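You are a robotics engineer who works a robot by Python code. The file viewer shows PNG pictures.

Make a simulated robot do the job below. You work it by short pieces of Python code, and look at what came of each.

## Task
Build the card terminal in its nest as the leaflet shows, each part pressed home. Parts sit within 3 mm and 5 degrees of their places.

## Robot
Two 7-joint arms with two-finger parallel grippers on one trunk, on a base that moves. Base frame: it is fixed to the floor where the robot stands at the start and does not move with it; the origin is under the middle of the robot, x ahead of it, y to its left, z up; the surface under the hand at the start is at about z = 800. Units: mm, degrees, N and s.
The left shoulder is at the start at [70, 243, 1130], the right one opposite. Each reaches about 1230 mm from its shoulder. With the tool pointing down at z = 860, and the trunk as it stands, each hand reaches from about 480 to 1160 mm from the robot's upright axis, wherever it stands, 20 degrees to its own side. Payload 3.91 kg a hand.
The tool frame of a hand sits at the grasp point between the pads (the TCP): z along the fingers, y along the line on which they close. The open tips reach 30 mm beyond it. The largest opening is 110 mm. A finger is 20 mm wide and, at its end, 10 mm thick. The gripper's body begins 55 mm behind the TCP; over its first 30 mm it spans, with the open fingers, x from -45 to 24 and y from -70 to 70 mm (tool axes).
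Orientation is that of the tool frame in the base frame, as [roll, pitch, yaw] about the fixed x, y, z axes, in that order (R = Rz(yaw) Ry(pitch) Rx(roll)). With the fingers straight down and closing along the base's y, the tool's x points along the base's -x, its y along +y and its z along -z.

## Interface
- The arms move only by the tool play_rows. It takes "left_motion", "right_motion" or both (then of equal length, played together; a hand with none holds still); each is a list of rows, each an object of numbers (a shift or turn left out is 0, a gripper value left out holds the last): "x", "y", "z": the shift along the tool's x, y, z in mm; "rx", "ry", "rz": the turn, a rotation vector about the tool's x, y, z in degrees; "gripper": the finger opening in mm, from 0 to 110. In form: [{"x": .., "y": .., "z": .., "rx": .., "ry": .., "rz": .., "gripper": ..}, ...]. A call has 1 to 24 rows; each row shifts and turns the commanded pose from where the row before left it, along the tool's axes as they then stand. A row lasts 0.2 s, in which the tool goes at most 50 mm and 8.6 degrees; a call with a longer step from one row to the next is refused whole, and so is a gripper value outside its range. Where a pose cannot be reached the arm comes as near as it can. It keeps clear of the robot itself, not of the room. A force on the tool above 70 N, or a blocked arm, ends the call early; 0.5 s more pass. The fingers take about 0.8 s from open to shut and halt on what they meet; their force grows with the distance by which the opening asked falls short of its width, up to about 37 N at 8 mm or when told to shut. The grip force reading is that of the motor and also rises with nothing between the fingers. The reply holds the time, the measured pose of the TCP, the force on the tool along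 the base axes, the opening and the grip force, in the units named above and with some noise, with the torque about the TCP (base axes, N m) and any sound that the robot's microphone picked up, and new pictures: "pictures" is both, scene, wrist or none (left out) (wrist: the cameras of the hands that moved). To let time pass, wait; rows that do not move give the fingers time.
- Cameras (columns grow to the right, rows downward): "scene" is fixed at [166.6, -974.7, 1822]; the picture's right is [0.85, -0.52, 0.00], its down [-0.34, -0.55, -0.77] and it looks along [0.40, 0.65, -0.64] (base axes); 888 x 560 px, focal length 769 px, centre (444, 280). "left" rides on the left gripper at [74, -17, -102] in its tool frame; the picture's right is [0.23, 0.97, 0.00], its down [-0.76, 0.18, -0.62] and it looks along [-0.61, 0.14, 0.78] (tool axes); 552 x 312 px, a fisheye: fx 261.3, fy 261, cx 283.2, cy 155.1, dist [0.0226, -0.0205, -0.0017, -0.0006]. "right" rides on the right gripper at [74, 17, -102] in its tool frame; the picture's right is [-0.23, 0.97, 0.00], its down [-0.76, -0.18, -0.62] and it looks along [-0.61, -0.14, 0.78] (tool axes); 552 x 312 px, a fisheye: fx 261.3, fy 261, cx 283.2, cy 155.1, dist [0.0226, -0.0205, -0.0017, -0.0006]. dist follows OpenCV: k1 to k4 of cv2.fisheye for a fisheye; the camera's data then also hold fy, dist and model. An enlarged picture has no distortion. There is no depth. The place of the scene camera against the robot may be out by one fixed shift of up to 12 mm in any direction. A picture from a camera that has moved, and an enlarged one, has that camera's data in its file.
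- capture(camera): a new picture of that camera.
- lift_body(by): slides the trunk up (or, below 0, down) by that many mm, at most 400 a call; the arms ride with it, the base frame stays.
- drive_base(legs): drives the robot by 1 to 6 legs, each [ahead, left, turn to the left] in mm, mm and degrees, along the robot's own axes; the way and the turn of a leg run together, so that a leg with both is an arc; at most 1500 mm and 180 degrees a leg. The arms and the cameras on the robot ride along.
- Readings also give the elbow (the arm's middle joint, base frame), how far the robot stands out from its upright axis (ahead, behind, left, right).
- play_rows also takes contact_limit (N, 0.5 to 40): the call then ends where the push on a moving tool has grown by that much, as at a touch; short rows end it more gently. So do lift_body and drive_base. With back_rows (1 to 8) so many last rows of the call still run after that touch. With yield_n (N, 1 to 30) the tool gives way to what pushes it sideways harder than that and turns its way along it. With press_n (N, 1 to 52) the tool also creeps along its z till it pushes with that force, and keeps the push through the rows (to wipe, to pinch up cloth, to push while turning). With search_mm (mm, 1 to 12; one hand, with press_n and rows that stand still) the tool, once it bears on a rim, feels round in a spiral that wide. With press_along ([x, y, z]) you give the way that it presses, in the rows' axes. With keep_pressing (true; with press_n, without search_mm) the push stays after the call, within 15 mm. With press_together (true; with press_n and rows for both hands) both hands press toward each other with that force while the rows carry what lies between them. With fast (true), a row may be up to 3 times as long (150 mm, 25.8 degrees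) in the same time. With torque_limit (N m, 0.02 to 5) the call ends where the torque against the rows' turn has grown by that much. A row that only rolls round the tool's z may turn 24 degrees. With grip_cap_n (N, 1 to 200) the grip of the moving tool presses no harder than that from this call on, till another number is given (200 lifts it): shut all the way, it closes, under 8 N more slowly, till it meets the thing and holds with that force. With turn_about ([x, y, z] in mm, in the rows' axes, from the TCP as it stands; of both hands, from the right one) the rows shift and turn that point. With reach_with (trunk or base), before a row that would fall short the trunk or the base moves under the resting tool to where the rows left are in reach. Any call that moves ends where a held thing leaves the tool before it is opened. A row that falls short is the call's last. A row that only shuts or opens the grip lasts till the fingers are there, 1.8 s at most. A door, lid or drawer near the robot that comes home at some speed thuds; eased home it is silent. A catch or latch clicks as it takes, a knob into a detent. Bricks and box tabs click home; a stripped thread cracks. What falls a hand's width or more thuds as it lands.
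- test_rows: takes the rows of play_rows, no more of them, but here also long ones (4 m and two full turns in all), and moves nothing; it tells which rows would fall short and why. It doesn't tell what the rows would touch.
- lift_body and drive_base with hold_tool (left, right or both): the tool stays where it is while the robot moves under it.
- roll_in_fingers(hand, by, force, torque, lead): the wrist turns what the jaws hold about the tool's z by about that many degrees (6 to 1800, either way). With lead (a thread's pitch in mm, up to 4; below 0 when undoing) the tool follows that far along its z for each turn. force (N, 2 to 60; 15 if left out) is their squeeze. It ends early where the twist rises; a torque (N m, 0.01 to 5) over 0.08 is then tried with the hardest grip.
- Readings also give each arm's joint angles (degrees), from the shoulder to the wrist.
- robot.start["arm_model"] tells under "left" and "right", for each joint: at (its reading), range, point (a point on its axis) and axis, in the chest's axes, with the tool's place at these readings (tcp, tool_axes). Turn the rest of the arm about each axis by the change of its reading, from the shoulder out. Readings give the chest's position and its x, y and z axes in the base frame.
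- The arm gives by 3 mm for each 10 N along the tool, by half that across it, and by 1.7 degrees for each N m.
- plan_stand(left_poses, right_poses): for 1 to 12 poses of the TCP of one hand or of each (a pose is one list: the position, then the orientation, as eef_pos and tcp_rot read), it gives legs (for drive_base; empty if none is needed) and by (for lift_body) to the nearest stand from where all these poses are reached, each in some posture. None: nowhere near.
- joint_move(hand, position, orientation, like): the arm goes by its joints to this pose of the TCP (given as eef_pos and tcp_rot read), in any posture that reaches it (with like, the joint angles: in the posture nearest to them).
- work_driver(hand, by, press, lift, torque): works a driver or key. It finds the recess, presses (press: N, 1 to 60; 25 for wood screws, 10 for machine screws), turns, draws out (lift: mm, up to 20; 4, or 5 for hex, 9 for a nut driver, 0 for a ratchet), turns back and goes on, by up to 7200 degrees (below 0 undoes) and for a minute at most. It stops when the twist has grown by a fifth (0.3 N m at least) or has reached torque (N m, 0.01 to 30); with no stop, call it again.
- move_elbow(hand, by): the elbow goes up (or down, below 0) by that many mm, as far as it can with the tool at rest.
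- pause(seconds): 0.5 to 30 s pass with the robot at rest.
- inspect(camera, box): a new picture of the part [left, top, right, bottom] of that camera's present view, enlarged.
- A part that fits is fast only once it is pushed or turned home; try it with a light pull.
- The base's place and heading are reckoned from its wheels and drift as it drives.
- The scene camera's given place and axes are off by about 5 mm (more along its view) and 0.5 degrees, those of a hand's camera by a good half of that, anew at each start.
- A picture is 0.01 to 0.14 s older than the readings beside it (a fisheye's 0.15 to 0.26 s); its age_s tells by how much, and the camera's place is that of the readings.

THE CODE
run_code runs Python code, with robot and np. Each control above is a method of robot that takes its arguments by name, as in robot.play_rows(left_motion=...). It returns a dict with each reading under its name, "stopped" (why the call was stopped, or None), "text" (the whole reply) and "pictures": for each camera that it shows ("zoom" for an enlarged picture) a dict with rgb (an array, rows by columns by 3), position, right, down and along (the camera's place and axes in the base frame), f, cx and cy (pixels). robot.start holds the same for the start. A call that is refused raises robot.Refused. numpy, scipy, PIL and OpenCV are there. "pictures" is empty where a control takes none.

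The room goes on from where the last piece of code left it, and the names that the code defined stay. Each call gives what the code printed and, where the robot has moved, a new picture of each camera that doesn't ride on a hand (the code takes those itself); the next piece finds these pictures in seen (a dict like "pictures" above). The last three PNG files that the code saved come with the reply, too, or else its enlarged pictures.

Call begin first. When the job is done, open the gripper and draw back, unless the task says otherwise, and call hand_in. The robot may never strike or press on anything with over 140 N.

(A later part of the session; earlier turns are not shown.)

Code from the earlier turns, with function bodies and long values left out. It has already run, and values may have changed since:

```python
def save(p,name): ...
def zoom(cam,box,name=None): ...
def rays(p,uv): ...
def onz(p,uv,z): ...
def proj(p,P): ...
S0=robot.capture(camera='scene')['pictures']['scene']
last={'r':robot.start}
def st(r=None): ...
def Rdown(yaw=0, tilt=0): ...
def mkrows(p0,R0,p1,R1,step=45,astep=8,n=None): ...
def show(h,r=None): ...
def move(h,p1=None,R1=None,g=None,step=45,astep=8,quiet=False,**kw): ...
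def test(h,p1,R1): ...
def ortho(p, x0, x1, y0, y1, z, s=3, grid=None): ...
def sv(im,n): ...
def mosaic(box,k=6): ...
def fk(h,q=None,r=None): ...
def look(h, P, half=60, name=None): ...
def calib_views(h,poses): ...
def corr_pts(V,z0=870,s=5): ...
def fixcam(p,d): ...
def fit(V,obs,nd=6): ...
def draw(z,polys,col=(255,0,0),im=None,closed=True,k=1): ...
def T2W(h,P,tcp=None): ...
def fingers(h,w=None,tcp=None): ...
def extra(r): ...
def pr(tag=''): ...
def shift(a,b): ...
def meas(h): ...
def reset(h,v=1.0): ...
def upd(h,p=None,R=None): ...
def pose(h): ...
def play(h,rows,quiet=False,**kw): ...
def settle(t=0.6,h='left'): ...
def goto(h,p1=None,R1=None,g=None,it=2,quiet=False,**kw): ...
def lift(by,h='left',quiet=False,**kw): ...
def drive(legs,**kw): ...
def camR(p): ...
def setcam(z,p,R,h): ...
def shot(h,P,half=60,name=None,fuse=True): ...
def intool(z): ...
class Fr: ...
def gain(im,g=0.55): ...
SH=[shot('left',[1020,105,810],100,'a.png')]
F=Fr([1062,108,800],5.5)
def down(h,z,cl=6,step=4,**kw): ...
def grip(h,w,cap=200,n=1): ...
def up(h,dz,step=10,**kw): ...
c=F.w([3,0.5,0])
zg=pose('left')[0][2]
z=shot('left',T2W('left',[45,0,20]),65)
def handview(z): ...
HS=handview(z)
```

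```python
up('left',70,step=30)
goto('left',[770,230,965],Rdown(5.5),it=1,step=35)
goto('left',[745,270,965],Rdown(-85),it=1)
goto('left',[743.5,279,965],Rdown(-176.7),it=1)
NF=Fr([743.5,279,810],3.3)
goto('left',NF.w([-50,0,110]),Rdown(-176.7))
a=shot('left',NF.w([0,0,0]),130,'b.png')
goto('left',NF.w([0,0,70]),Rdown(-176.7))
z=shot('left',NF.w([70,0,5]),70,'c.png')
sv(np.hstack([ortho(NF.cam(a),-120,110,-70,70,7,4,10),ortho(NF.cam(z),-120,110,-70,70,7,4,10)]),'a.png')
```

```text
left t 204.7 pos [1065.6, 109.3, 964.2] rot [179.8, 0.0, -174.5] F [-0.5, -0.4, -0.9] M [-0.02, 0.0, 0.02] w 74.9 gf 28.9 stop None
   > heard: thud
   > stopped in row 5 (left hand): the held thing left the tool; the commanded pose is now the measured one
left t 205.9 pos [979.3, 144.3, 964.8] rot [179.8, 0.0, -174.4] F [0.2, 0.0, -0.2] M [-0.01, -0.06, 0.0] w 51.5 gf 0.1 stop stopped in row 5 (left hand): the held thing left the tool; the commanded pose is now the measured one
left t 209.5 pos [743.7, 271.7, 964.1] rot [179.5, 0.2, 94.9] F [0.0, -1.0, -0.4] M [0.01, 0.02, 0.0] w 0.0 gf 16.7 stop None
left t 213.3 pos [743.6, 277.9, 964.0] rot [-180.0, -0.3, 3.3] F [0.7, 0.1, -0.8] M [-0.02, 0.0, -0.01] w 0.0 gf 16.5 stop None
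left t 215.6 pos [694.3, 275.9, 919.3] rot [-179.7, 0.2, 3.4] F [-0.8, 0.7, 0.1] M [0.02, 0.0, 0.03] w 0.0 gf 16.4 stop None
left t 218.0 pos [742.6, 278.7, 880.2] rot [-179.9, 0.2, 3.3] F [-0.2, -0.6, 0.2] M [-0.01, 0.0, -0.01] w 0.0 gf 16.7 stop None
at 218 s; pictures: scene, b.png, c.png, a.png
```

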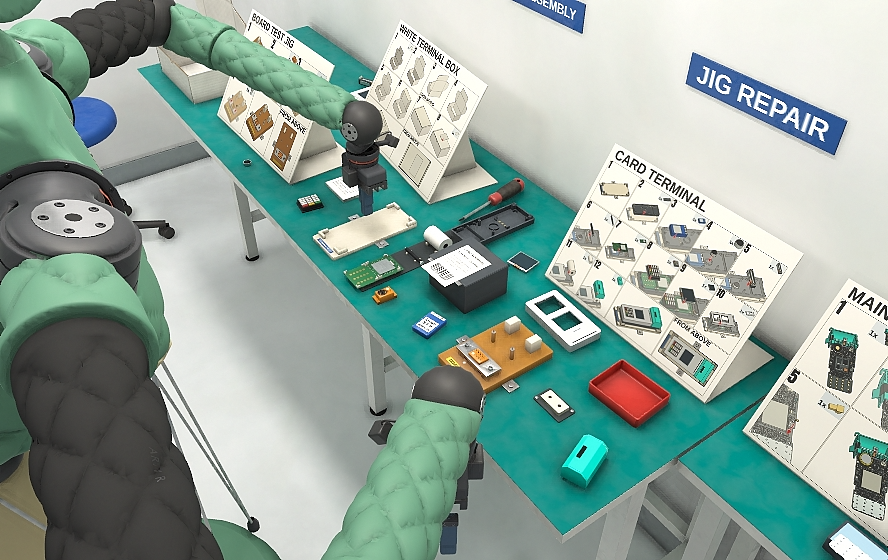

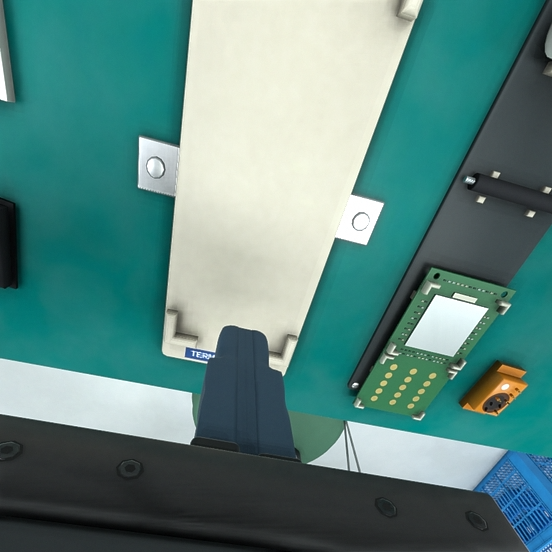

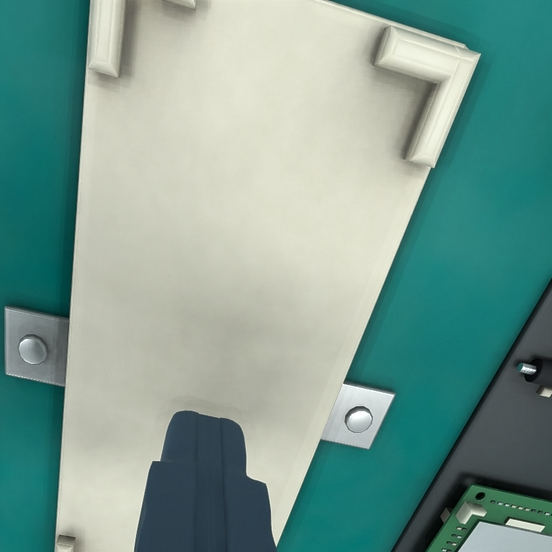

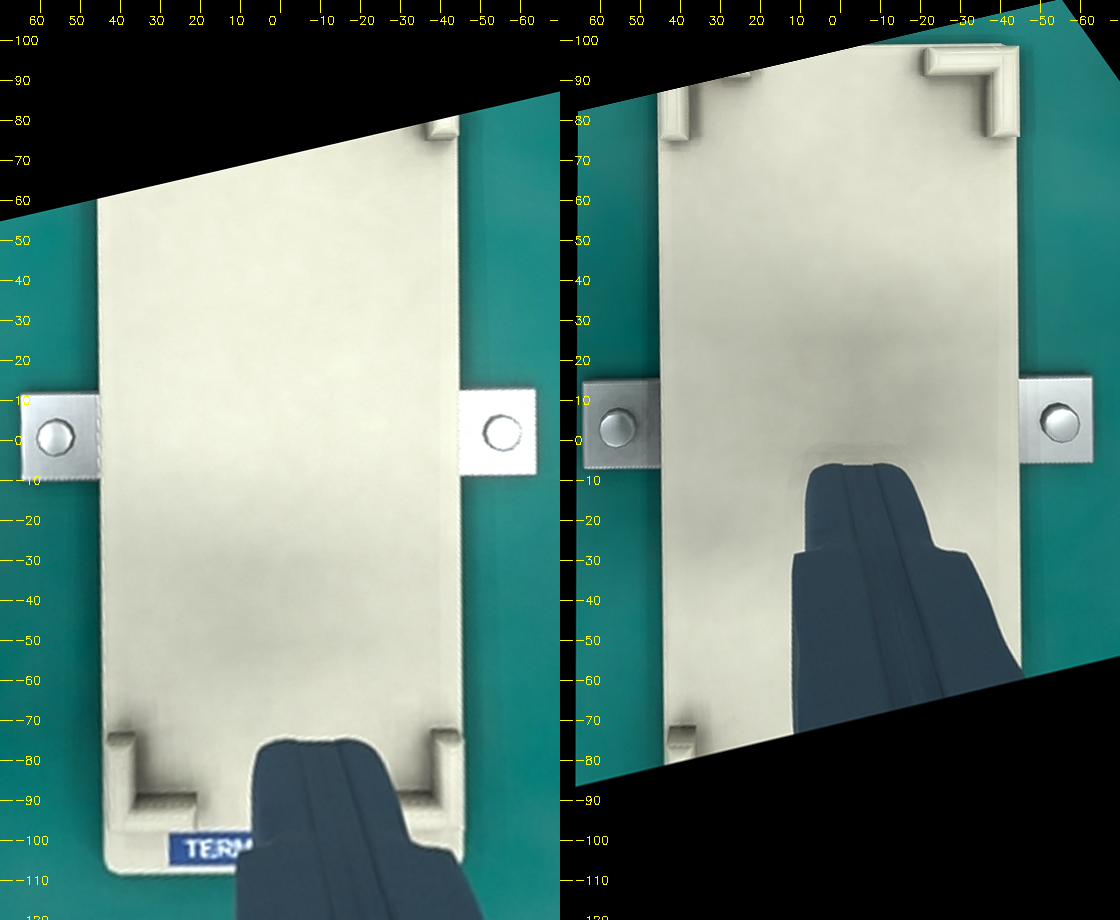

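```python
class Stop(Exception): pass
def goto(h,p1=None,R1=None,g=None,it=2,quiet=False,**kw):
    p0,R0=pose(h)
    p1=p0 if p1 is None else np.array(p1,float); R1=R0 if R1 is None else R1
    for i in range(it):
        r=move(h,p1,R1,g if i==0 else None,quiet=True,**kw)
        if r['stopped']: raise Stop(r['stopped'])
        settle(0.5,h)
        p,R=pose(h)
        if np.linalg.norm(p-p1)>8: show(h); raise Stop('fell short')
        if np.linalg.norm(p-p1)<0.3 and np.degrees((R.inv()*R1).magnitude())<0.15: break
    if not quiet: show(h)
    return r
zoom('scene',[410,170,570,271],'a.png')
goto('left',[760,250,970],Rdown(-90),g=110,it=1)
goto('left',[800,200,970],Rdown(0),it=1)
goto('left',[960,140,960],Rdown(0))
z=shot('left',[950,140,810],120,'b.png')
sv(gain(ortho(z,830,1100,50,250,814,4,10),.8),'c.png')
```

```text
left t 221.1 pos [759.1, 249.9, 970.0] rot [179.8, 0.0, 89.8] F [0.2, -0.9, -0.2] M [-0.01, -0.01, 0.04] w 110.1 gf 0.0 stop None
left t 224.5 pos [800.6, 198.7, 969.6] rot [179.9, -0.1, -180.0] F [-0.5, -0.3, -1.5] M [0.02, -0.01, 0.04] w 110.1 gf 0.0 stop None
left t 227.1 pos [960.4, 140.3, 961.0] rot [179.9, -0.1, -180.0] F [0.6, 0.7, 0.3] M [0.01, 0.02, -0.03] w 110.1 gf 0.1 stop None
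at 227 s; pictures: scene, a.png, b.png, c.png
```

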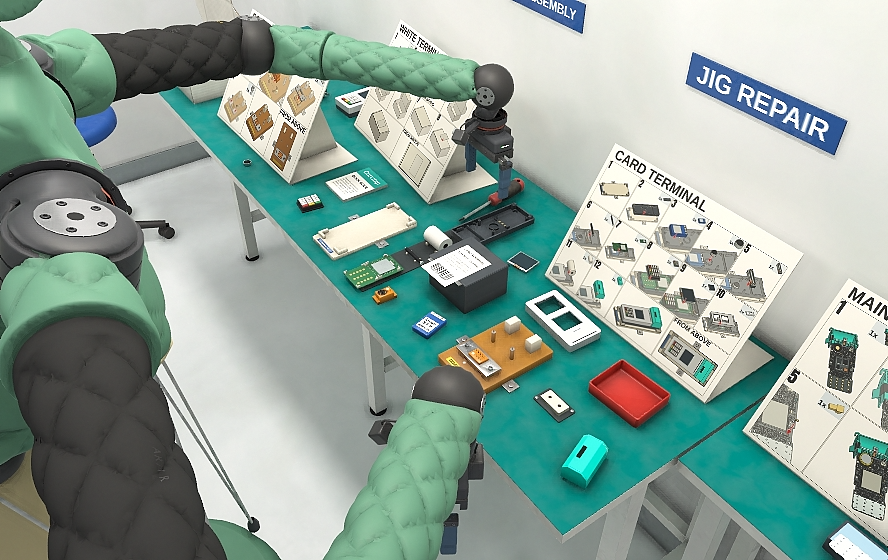

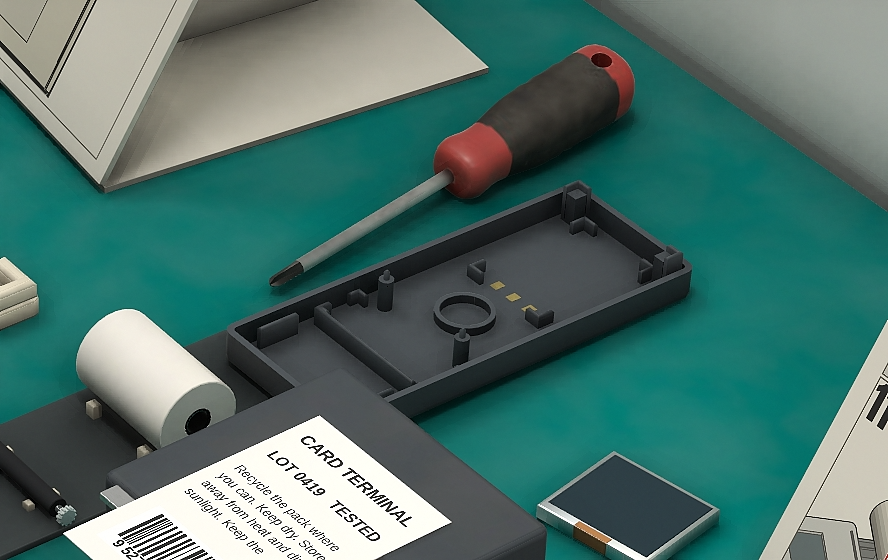

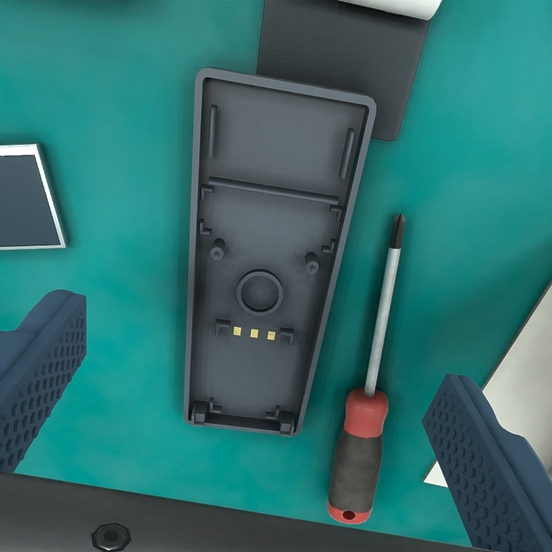

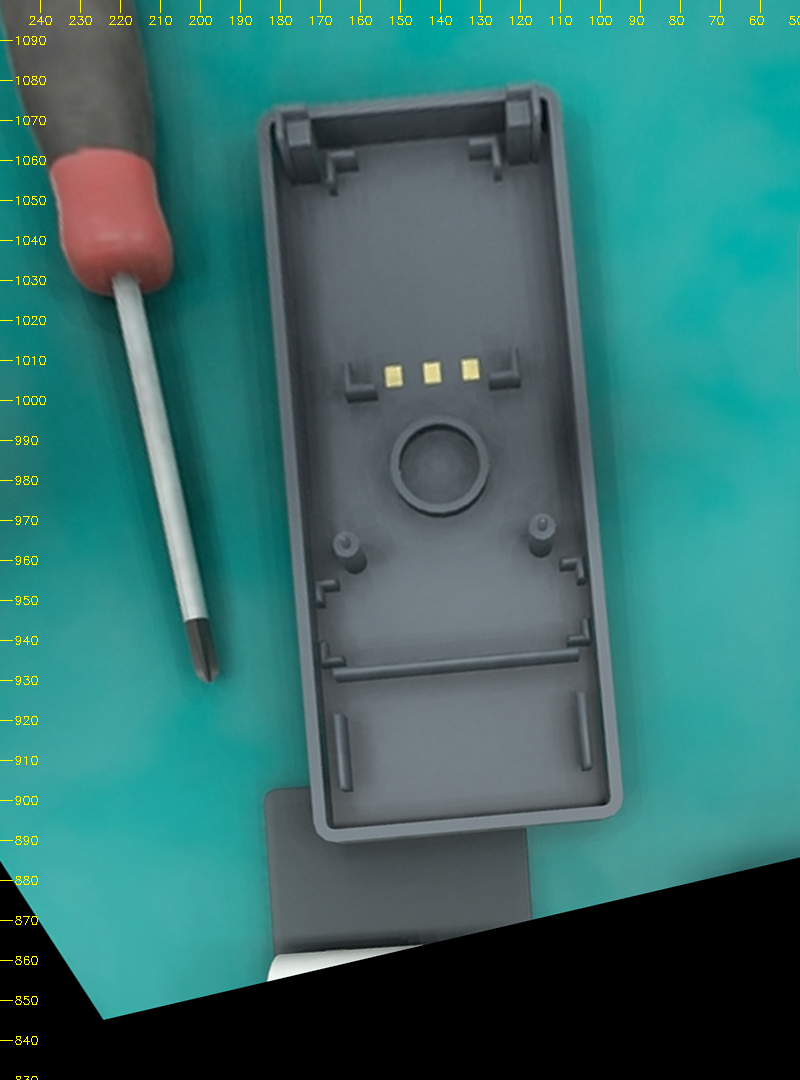

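```python
F=Fr([983,140,800],5.0)
goto('left',F.w([0,0,85]),Rdown(5.0),g=88)
z2=shot('left',F.w([-40,0,10]),70)
z3=shot('left',F.w([40,0,10]),60)
sv(np.hstack([gain(ortho(F.cam(q),-105,105,-50,75,16,4.5,10),.7) for q in (z,z2,z3)]),'b.png')
```

```text
left t 229.8 pos [982.7, 139.6, 885.6] rot [-179.7, 0.3, -175.0] F [0.0, -0.8, 0.3] M [-0.02, 0.01, -0.01] w 88.0 gf 0.0 stop None
at 230 s; pictures: scene, b.png
```

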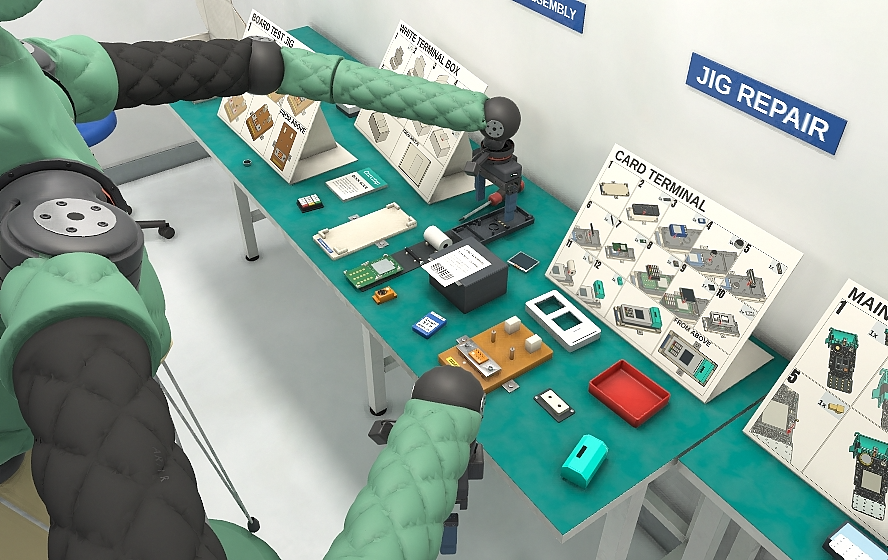

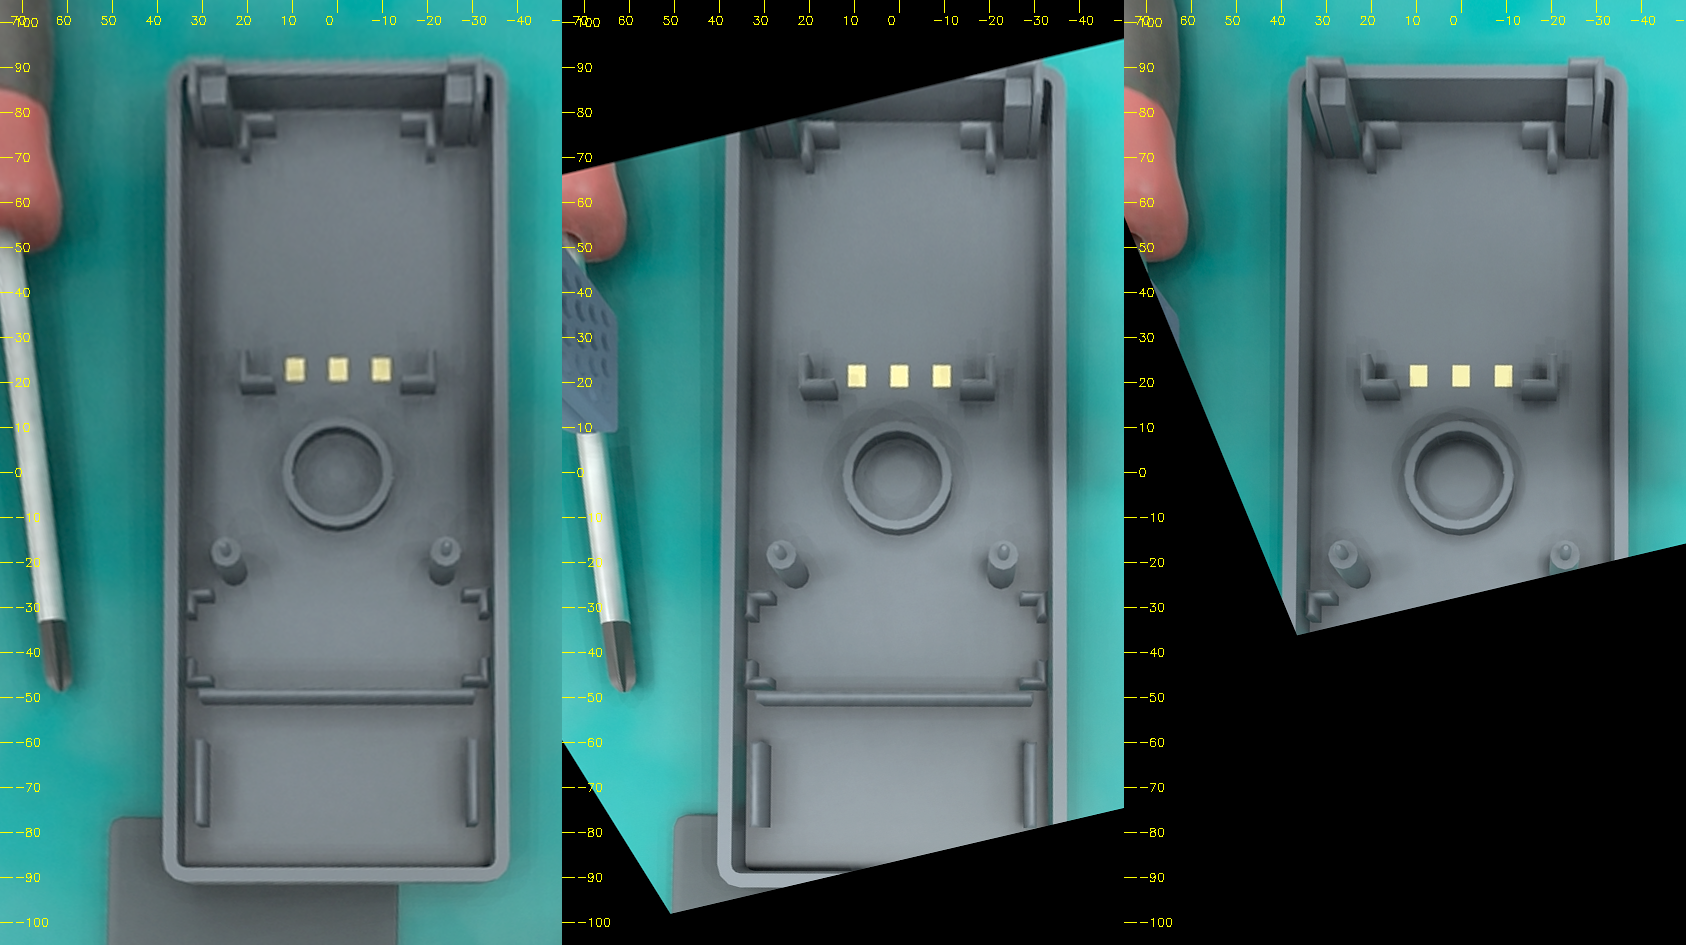

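```python
c=F.w([0.3,0.5,0])
goto('left',[c[0],c[1],860],Rdown(5.0,1.3))
down('left',832.5)
grip('left',0,cap=200)
up('left',15,step=5)
settle(2); show('left')
z=shot('left',T2W('left',[45,0,20]),65)
HS=handview(z)
sv(gain(ortho(HS,-105,40,-50,50,13.5,6,10),.7),'a.png')
look('scene',T2W('left',[0,0,20]),70,'b.png');
```

```text
left t 232.2 pos [982.6, 140.3, 858.0] rot [-180.0, -1.3, -175.3] F [0.1, -0.6, 0.0] M [0.01, 0.02, -0.05] w 88.0 gf 0.1 stop None
left t 234.6 pos [982.2, 140.4, 832.4] rot [-180.0, -1.3, -175.3] F [0.0, -0.4, 0.3] M [0.0, -0.02, -0.02] w 88.0 gf 0.0 stop None
left t 236.2 pos [981.7, 140.8, 833.0] rot [179.9, -1.3, -175.1] F [-1.3, -0.5, 1.3] M [-0.08, 0.0, -0.03] w 75.3 gf 37.1 stop None
left t 237.7 pos [981.6, 140.1, 848.2] rot [179.8, -1.5, -174.9] F [-0.3, -0.1, -0.2] M [0.0, -0.03, 0.02] w 75.3 gf 36.8 stop None
left t 239.7 pos [981.7, 140.2, 848.2] rot [179.8, -1.5, -174.9] F [-0.1, 1.2, -1.1] M [-0.01, 0.0, -0.01] w 75.3 gf 36.9 stop None
at 240 s; pictures: scene, a.png, b.png
```

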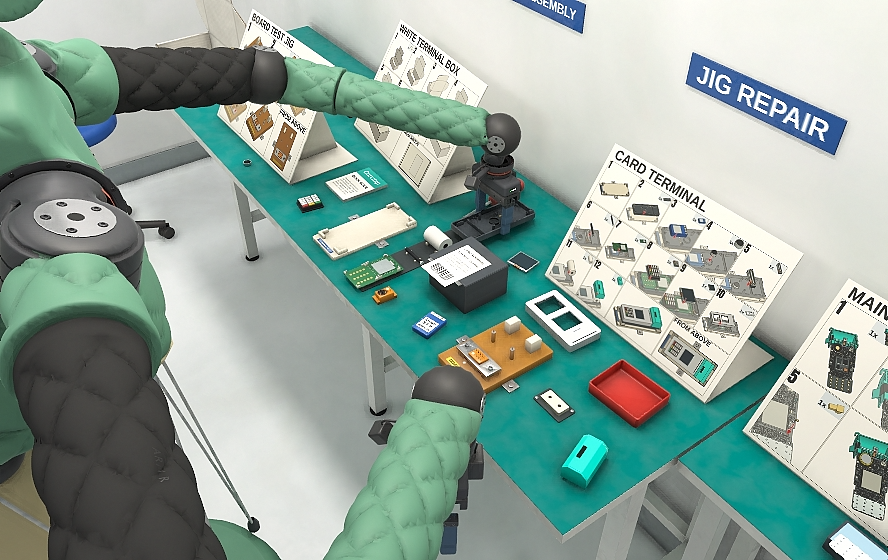

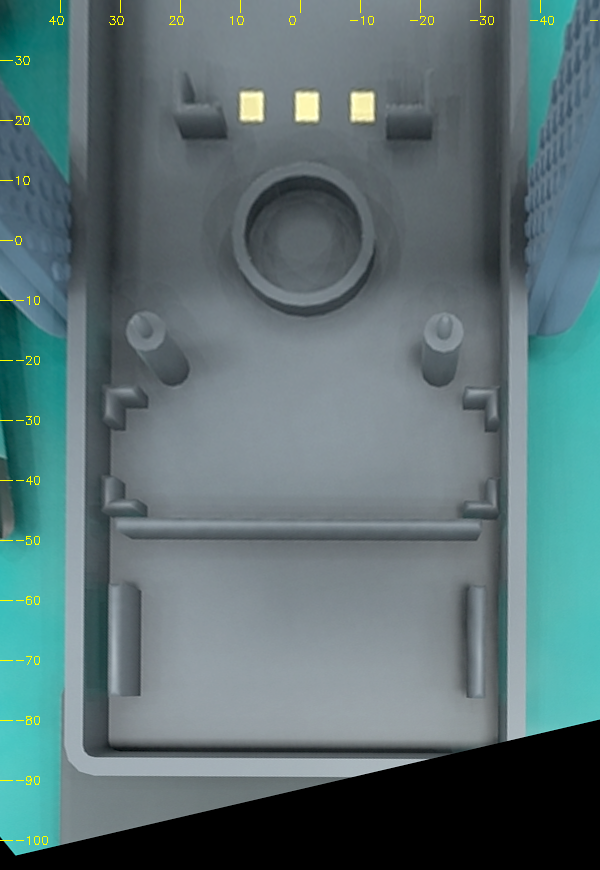

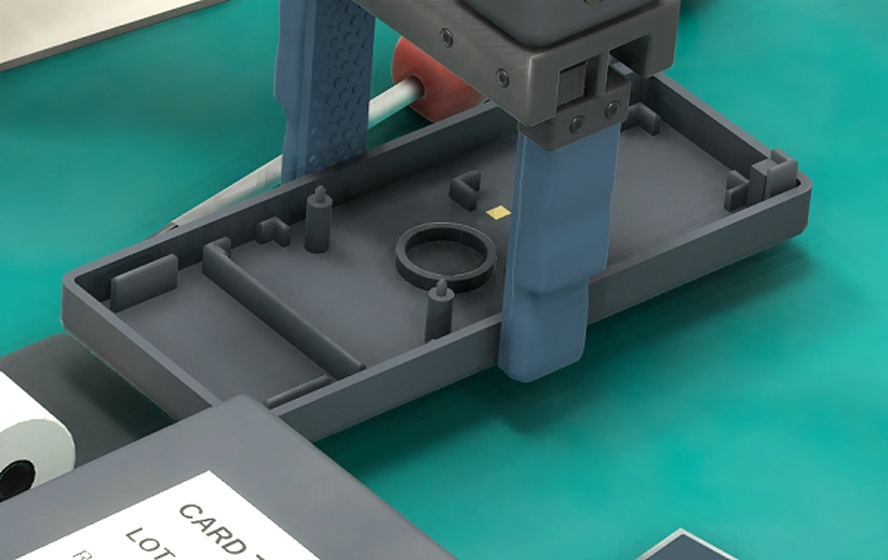

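```python
up('left',47,step=10)
goto('left',[850,190,895],Rdown(5.0),it=1,step=12)
goto('left',[745,270,890],Rdown(5.0),it=1,step=12)
goto('left',[745,275,880],Rdown(-85),it=1,astep=5)
goto('left',NF.w([2.7,0,70]),Rdown(-176.7),astep=5)
goto('left',NF.w([2.7,0,48]),Rdown(-176.7),step=8)
z=shot('left',NF.w([60,0,15]),75,'c.png')
sv(np.hstack([ortho(NF.cam(z),-20,110,-60,60,7,6,10),gain(ortho(NF.cam(z),-20,110,-60,60,48-30+14.3,6,10),.8)]),'a.png')
look('scene',NF.w([0,0,15]),75,'b.png');
```

```text
left t 241.6 pos [982.5, 139.1, 894.3] rot [179.8, -1.5, -174.9] F [0.8, 0.2, -0.6] M [-0.02, -0.01, 0.01] w 75.3 gf 36.5 stop None
left t 244.9 pos [847.3, 190.9, 896.5] rot [-180.0, 0.0, -174.9] F [-0.2, 0.3, 0.1] M [0.03, 0.05, 0.0] w 75.3 gf 37.1 stop None
left t 248.1 pos [744.2, 270.9, 889.6] rot [-180.0, 0.0, -174.9] F [-0.1, -0.3, -0.4] M [-0.01, -0.05, 0.01] w 75.3 gf 36.6 stop None
left t 252.8 pos [746.6, 273.9, 879.5] rot [179.8, -0.1, 94.9] F [0.5, -0.4, -1.0] M [0.0, 0.0, -0.04] w 75.3 gf 36.7 stop None
left t 257.5 pos [746.1, 278.9, 880.0] rot [-179.8, 0.0, 3.5] F [0.9, -0.5, -1.3] M [0.01, 0.0, 0.0] w 75.3 gf 37.0 stop None
left t 259.8 pos [746.6, 279.9, 858.7] rot [179.9, 0.2, 3.3] F [0.5, -0.3, -0.1] M [-0.02, -0.01, 0.01] w 75.3 gf 36.0 stop None
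at 260 s; pictures: scene, c.png, a.png, b.png
```

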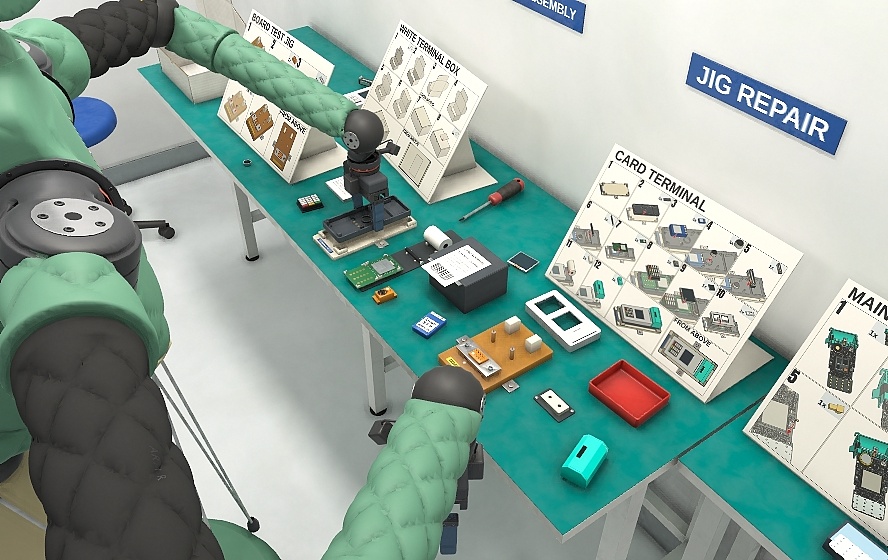

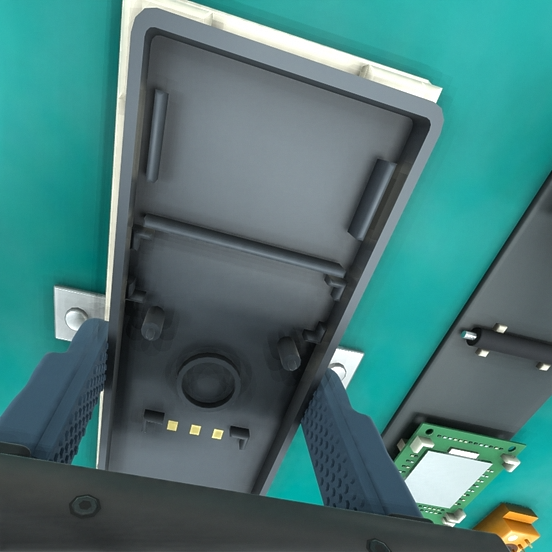

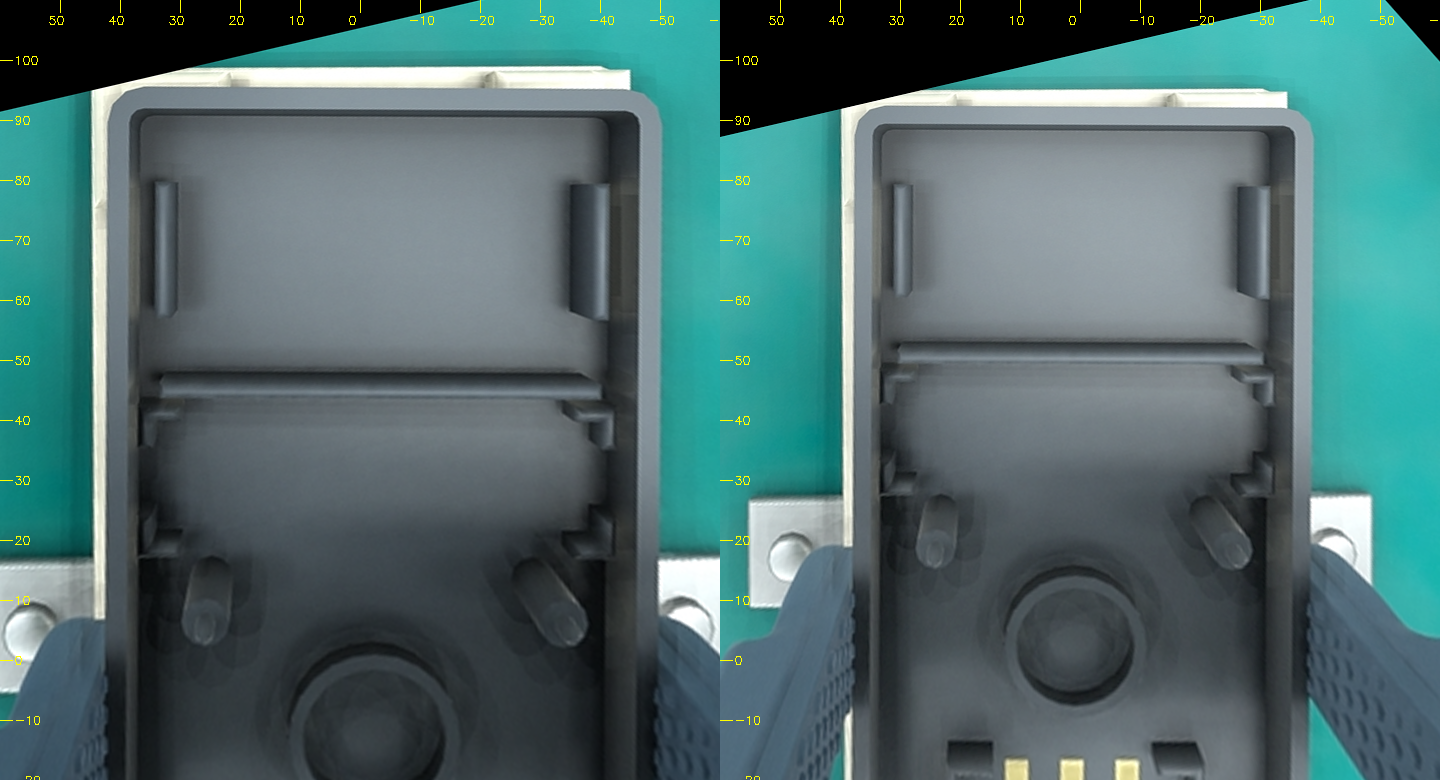

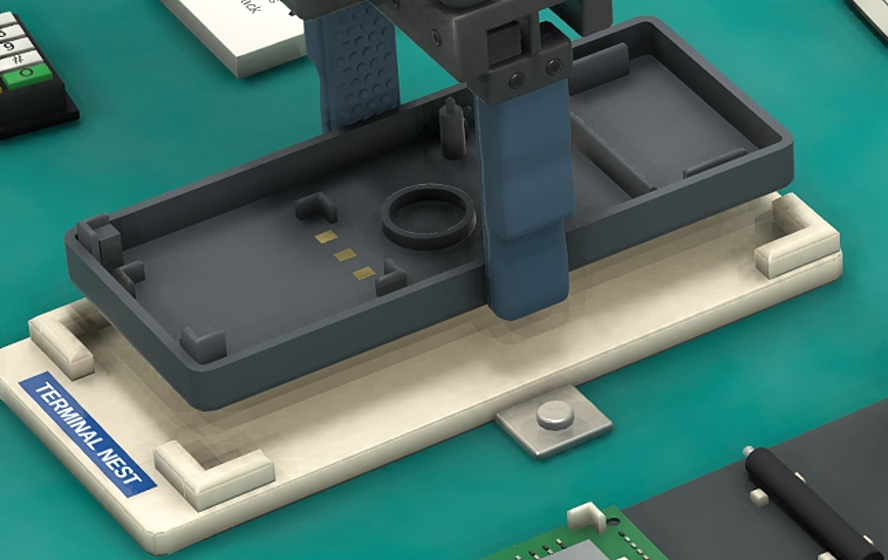

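```python
goto('left',NF.w([2.4,0.3,44]),Rdown(-176.6),step=8,it=1)
r=down('left',838,cl=5,step=2)
print(NF.l(meas('left')[0]))
look('scene',NF.w([0,0,10]),75,'b.png');
```

```text
left t 261.0 pos [745.5, 279.0, 853.9] rot [179.9, 0.1, 3.3] F [-0.6, -0.3, -0.2] M [0.01, 0.01, 0.02] w 75.3 gf 36.6 stop None
   > stopped in row 8 (left hand): the force on the tool changed by as much as was asked; the commanded pose now lies on the row's line, as far along as the tool got
left t 263.2 pos [745.1, 278.6, 842.1] rot [179.7, 0.2, 4.1] F [-1.0, -1.1, -1.4] M [-0.07, -0.05, 0.14] w 75.3 gf 37.2 stop stopped in row 8 (left hand): the force on the tool changed by as much as was asked; the commanded pose now lies on the row's line, as far along as the tool got
left t 263.2 pos [745.1, 278.6, 842.1] rot [179.7, 0.2, 4.1] F [-1.0, -1.1, -1.4] M [-0.07, -0.05, 0.14] w 75.3 gf 37.2 stop stopped in row 8 (left hand): the force on the tool changed by as much as was asked; the commanded pose now lies on the row's line, as far along as the tool got
[ 1.6 -0.5 32.1]
at 263 s; pictures: scene, b.png
```

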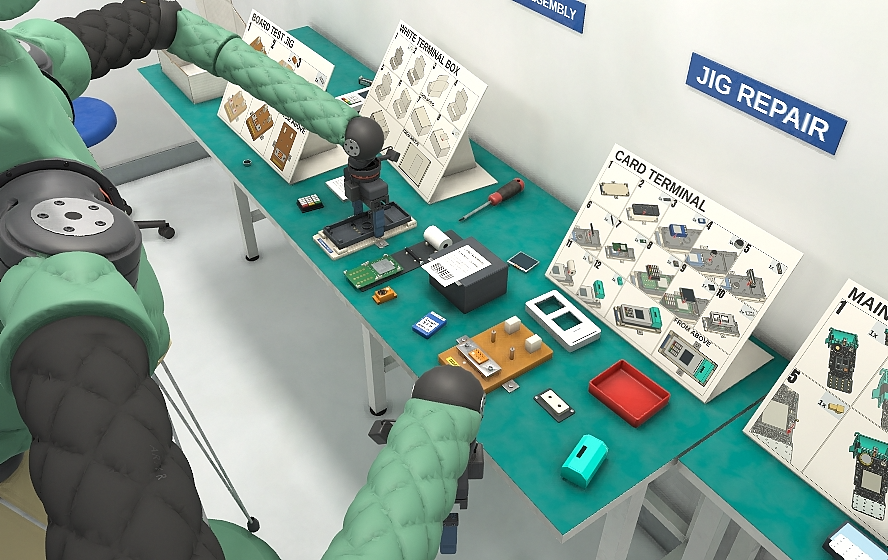

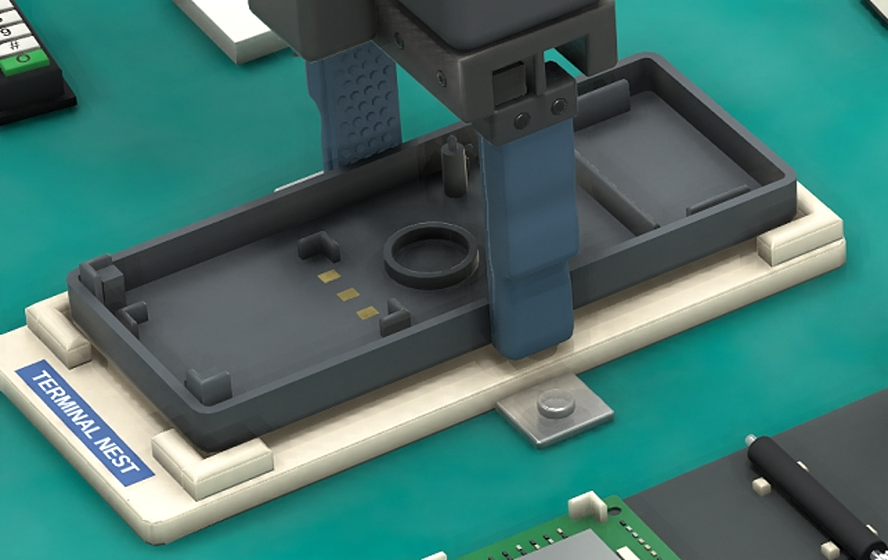

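```python
def press(h,n,rows=6,**kw):
    r=play(h,[{}]*rows,press_n=n,**kw); print('   nest',NF.l(meas(h)[0])); return r
play('left',[{'rz':-0.4}])
press('left',8)
press('left',18)
z=shot('left',NF.w([55,0,10]),75,'c.png')
look('scene',NF.w([0,0,10]),75,'b.png');
```

```text
left t 263.4 pos [745.0, 278.5, 842.3] rot [179.8, 0.2, 4.0] F [-1.1, -1.6, -0.7] M [-0.06, -0.05, 0.15] w 75.3 gf 36.6 stop None
left t 264.8 pos [745.9, 278.8, 837.8] rot [180.0, 0.2, 3.8] F [-1.3, -1.9, 7.6] M [0.06, 0.01, 0.14] w 75.3 gf 36.5 stop None
   nest [ 2.4 -0.3 27.8]
left t 266.2 pos [745.9, 278.8, 837.7] rot [180.0, 0.2, 3.8] F [-2.8, -3.1, 14.6] M [0.12, 0.06, 0.08] w 75.3 gf 36.9 stop None
   nest [ 2.4 -0.3 27.7]
at 266 s; pictures: scene, c.png, b.png
```

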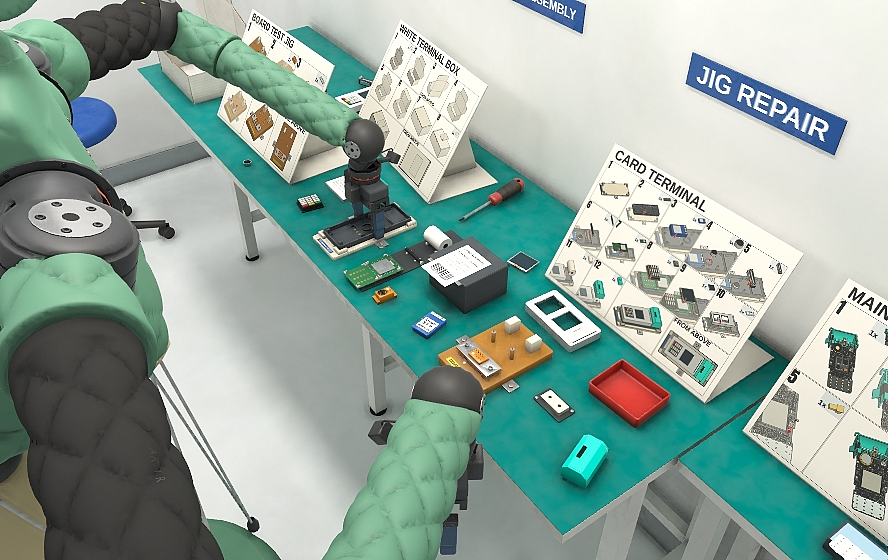

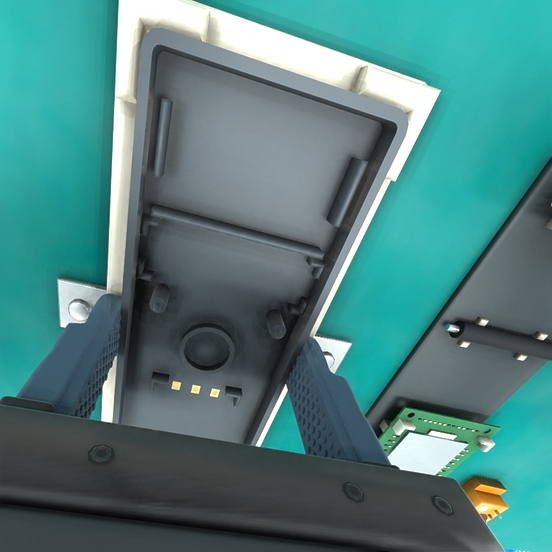

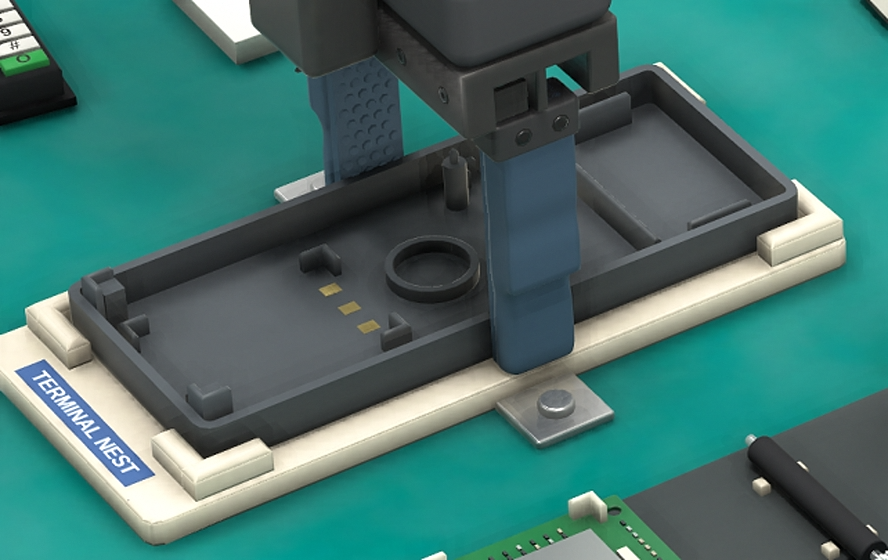

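```python
settle(0.5); show('left')
def release(h,w,rise=40):
    for i in range(4):
        f=last['r'][h+'_ft_force'][2]
        if f<2.5: break
        play(h,[{'z':-min(3,0.3*f)},{},{}],quiet=True); print('  ease',last['r'][h+'_ft_force'],last['r'][h+'_eef_pos'])
    play(h,[{'gripper':w},{},{}]); reset(h)
    r=up(h,rise,step=6,contact_limit=8)
    return r
release('left',90,45)
```

```text
left t 266.7 pos [745.9, 278.8, 837.8] rot [180.0, 0.2, 3.8] F [-2.5, -2.7, 15.7] M [0.09, 0.08, 0.11] w 75.3 gf 37.3 stop None
  ease [-4.1, -1.3, 8.5] [745.9, 278.8, 837.8]
  ease [-0.5, -3.6, 3.7] [745.9, 278.9, 837.9]
  ease [0.5, -4.0, 0.2] [746.0, 279.2, 838.0]
left t 270.1 pos [746.0, 280.1, 840.0] rot [179.9, 0.3, 3.8] F [0.1, -0.4, -0.5] M [0.0, 0.01, -0.02] w 90.3 gf 0.1 stop None
left t 273.0 pos [745.8, 278.5, 883.3] rot [179.9, 0.3, 3.8] F [0.3, -0.6, 0.5] M [0.02, -0.03, 0.02] w 90.3 gf 0.0 stop None
at 273 s; pictures: scene
```

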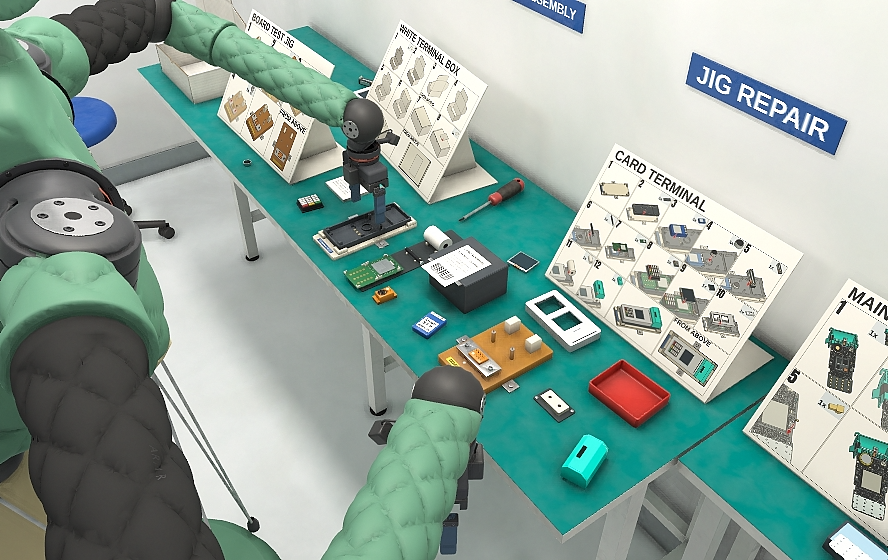

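```python
goto('left',NF.w([0,0,55]),Rdown(-176.3),g=65)
down('left',845,cl=4,step=2)
press('left',30,rows=10)
def unpress(h,rise=30):
    play(h,[{'z':-4},{'z':-4},{'z':-5},{},{}],quiet=True); reset(h); return up(h,rise,step=15)
unpress('left',35)
V=[]
for u in (25,-25,-75):
    goto('left',NF.w([u,0,85]),Rdown(-176.3),g=110); V.append(shot('left',NF.w([u+25,0,8]),62))
goto('left',NF.w([0,0,85]),Rdown(-86),it=1)
for u in (-25,25,75):
    goto('left',NF.w([u,0,85]),Rdown(3.7)); V.append(shot('left',NF.w([u-25,0,8]),62))
def strip(V,Fx,x0,x1,y0,y1,zz,s,g=.7,grid=10): return np.hstack([gain(ortho(Fx.cam(q),x0,x1,y0,y1,zz,s,grid),g) for q in V])
sv(strip([V[0],V[5]],NF,-10,105,-50,50,13,8),'a.png')
sv(strip([V[2],V[3]],NF,-110,10,-50,50,13,8),'b.png')
```

```text
left t 275.5 pos [742.2, 278.3, 864.3] rot [-179.8, -0.4, 3.8] F [-0.1, 0.5, -0.4] M [-0.02, 0.03, 0.02] w 65.5 gf 0.1 stop None
   > stopped in row 8 (left hand): the force on the tool changed by as much as was asked; the commanded pose now lies on the row's line, as far along as the tool got
left t 277.6 pos [743.2, 278.5, 852.0] rot [180.0, -0.4, 3.8] F [-0.1, -0.1, 1.3] M [-0.06, -0.04, -0.01] w 65.6 gf 0.4 stop stopped in row 8 (left hand): the force on the tool changed by as much as was asked; the commanded pose now lies on the row's line, as far along as the tool got
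left t 277.6 pos [743.2, 278.5, 852.0] rot [180.0, -0.4, 3.8] F [-0.1, -0.1, 1.3] M [-0.06, -0.04, -0.01] w 65.6 gf 0.4 stop stopped in row 8 (left hand): the force on the tool changed by as much as was asked; the commanded pose now lies on the row's line, as far along as the tool got
left t 279.8 pos [743.3, 278.4, 851.6] rot [180.0, -0.4, 3.9] F [-4.5, 0.7, 28.9] M [0.0, 0.19, 0.05] w 65.5 gf 0.4 stop None
   nest [-0.2 -0.6 41.6]
left t 282.4 pos [741.7, 279.6, 886.6] rot [-179.8, -0.4, 3.8] F [0.9, 0.7, 0.3] M [-0.03, -0.04, -0.01] w 65.5 gf 0.0 stop None
left t 283.8 pos [768.4, 281.2, 895.0] rot [179.8, 0.3, 3.5] F [0.4, -0.2, -0.6] M [0.0, -0.01, -0.01] w 109.8 gf 0.1 stop None
left t 286.1 pos [718.8, 277.2, 894.6] rot [179.8, 0.3, 3.5] F [0.6, -0.5, 0.2] M [0.01, -0.02, 0.01] w 109.8 gf 0.1 stop None
left t 287.6 pos [668.7, 274.1, 895.3] rot [-180.0, 0.1, 3.7] F [-0.4, 0.3, 0.7] M [0.02, 0.01, -0.04] w 109.8 gf 0.0 stop None
left t 291.2 pos [743.8, 279.7, 894.7] rot [179.9, 0.1, 94.2] F [-0.2, 1.3, -0.6] M [-0.01, 0.03, -0.01] w 109.8 gf 0.0 stop None
left t 295.3 pos [718.9, 278.0, 896.5] rot [179.7, 0.0, -176.4] F [0.4, 0.2, -0.1] M [-0.04, 0.0, -0.01] w 109.8 gf 0.0 stop None
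left t 296.7 pos [769.1, 279.9, 895.7] rot [-179.9, -0.1, -176.1] F [0.3, -0.3, -0.2] M [0.01, 0.0, -0.02] w 109.8 gf 0.0 stop None
left t 298.0 pos [819.1, 283.9, 893.8] rot [-179.9, -0.1, -176.1] F [-0.1, 0.3, 0.0] M [0.01, -0.02, 0.0] w 109.8 gf 0.0 stop None
at 298 s; pictures: scene, a.png, b.png
```

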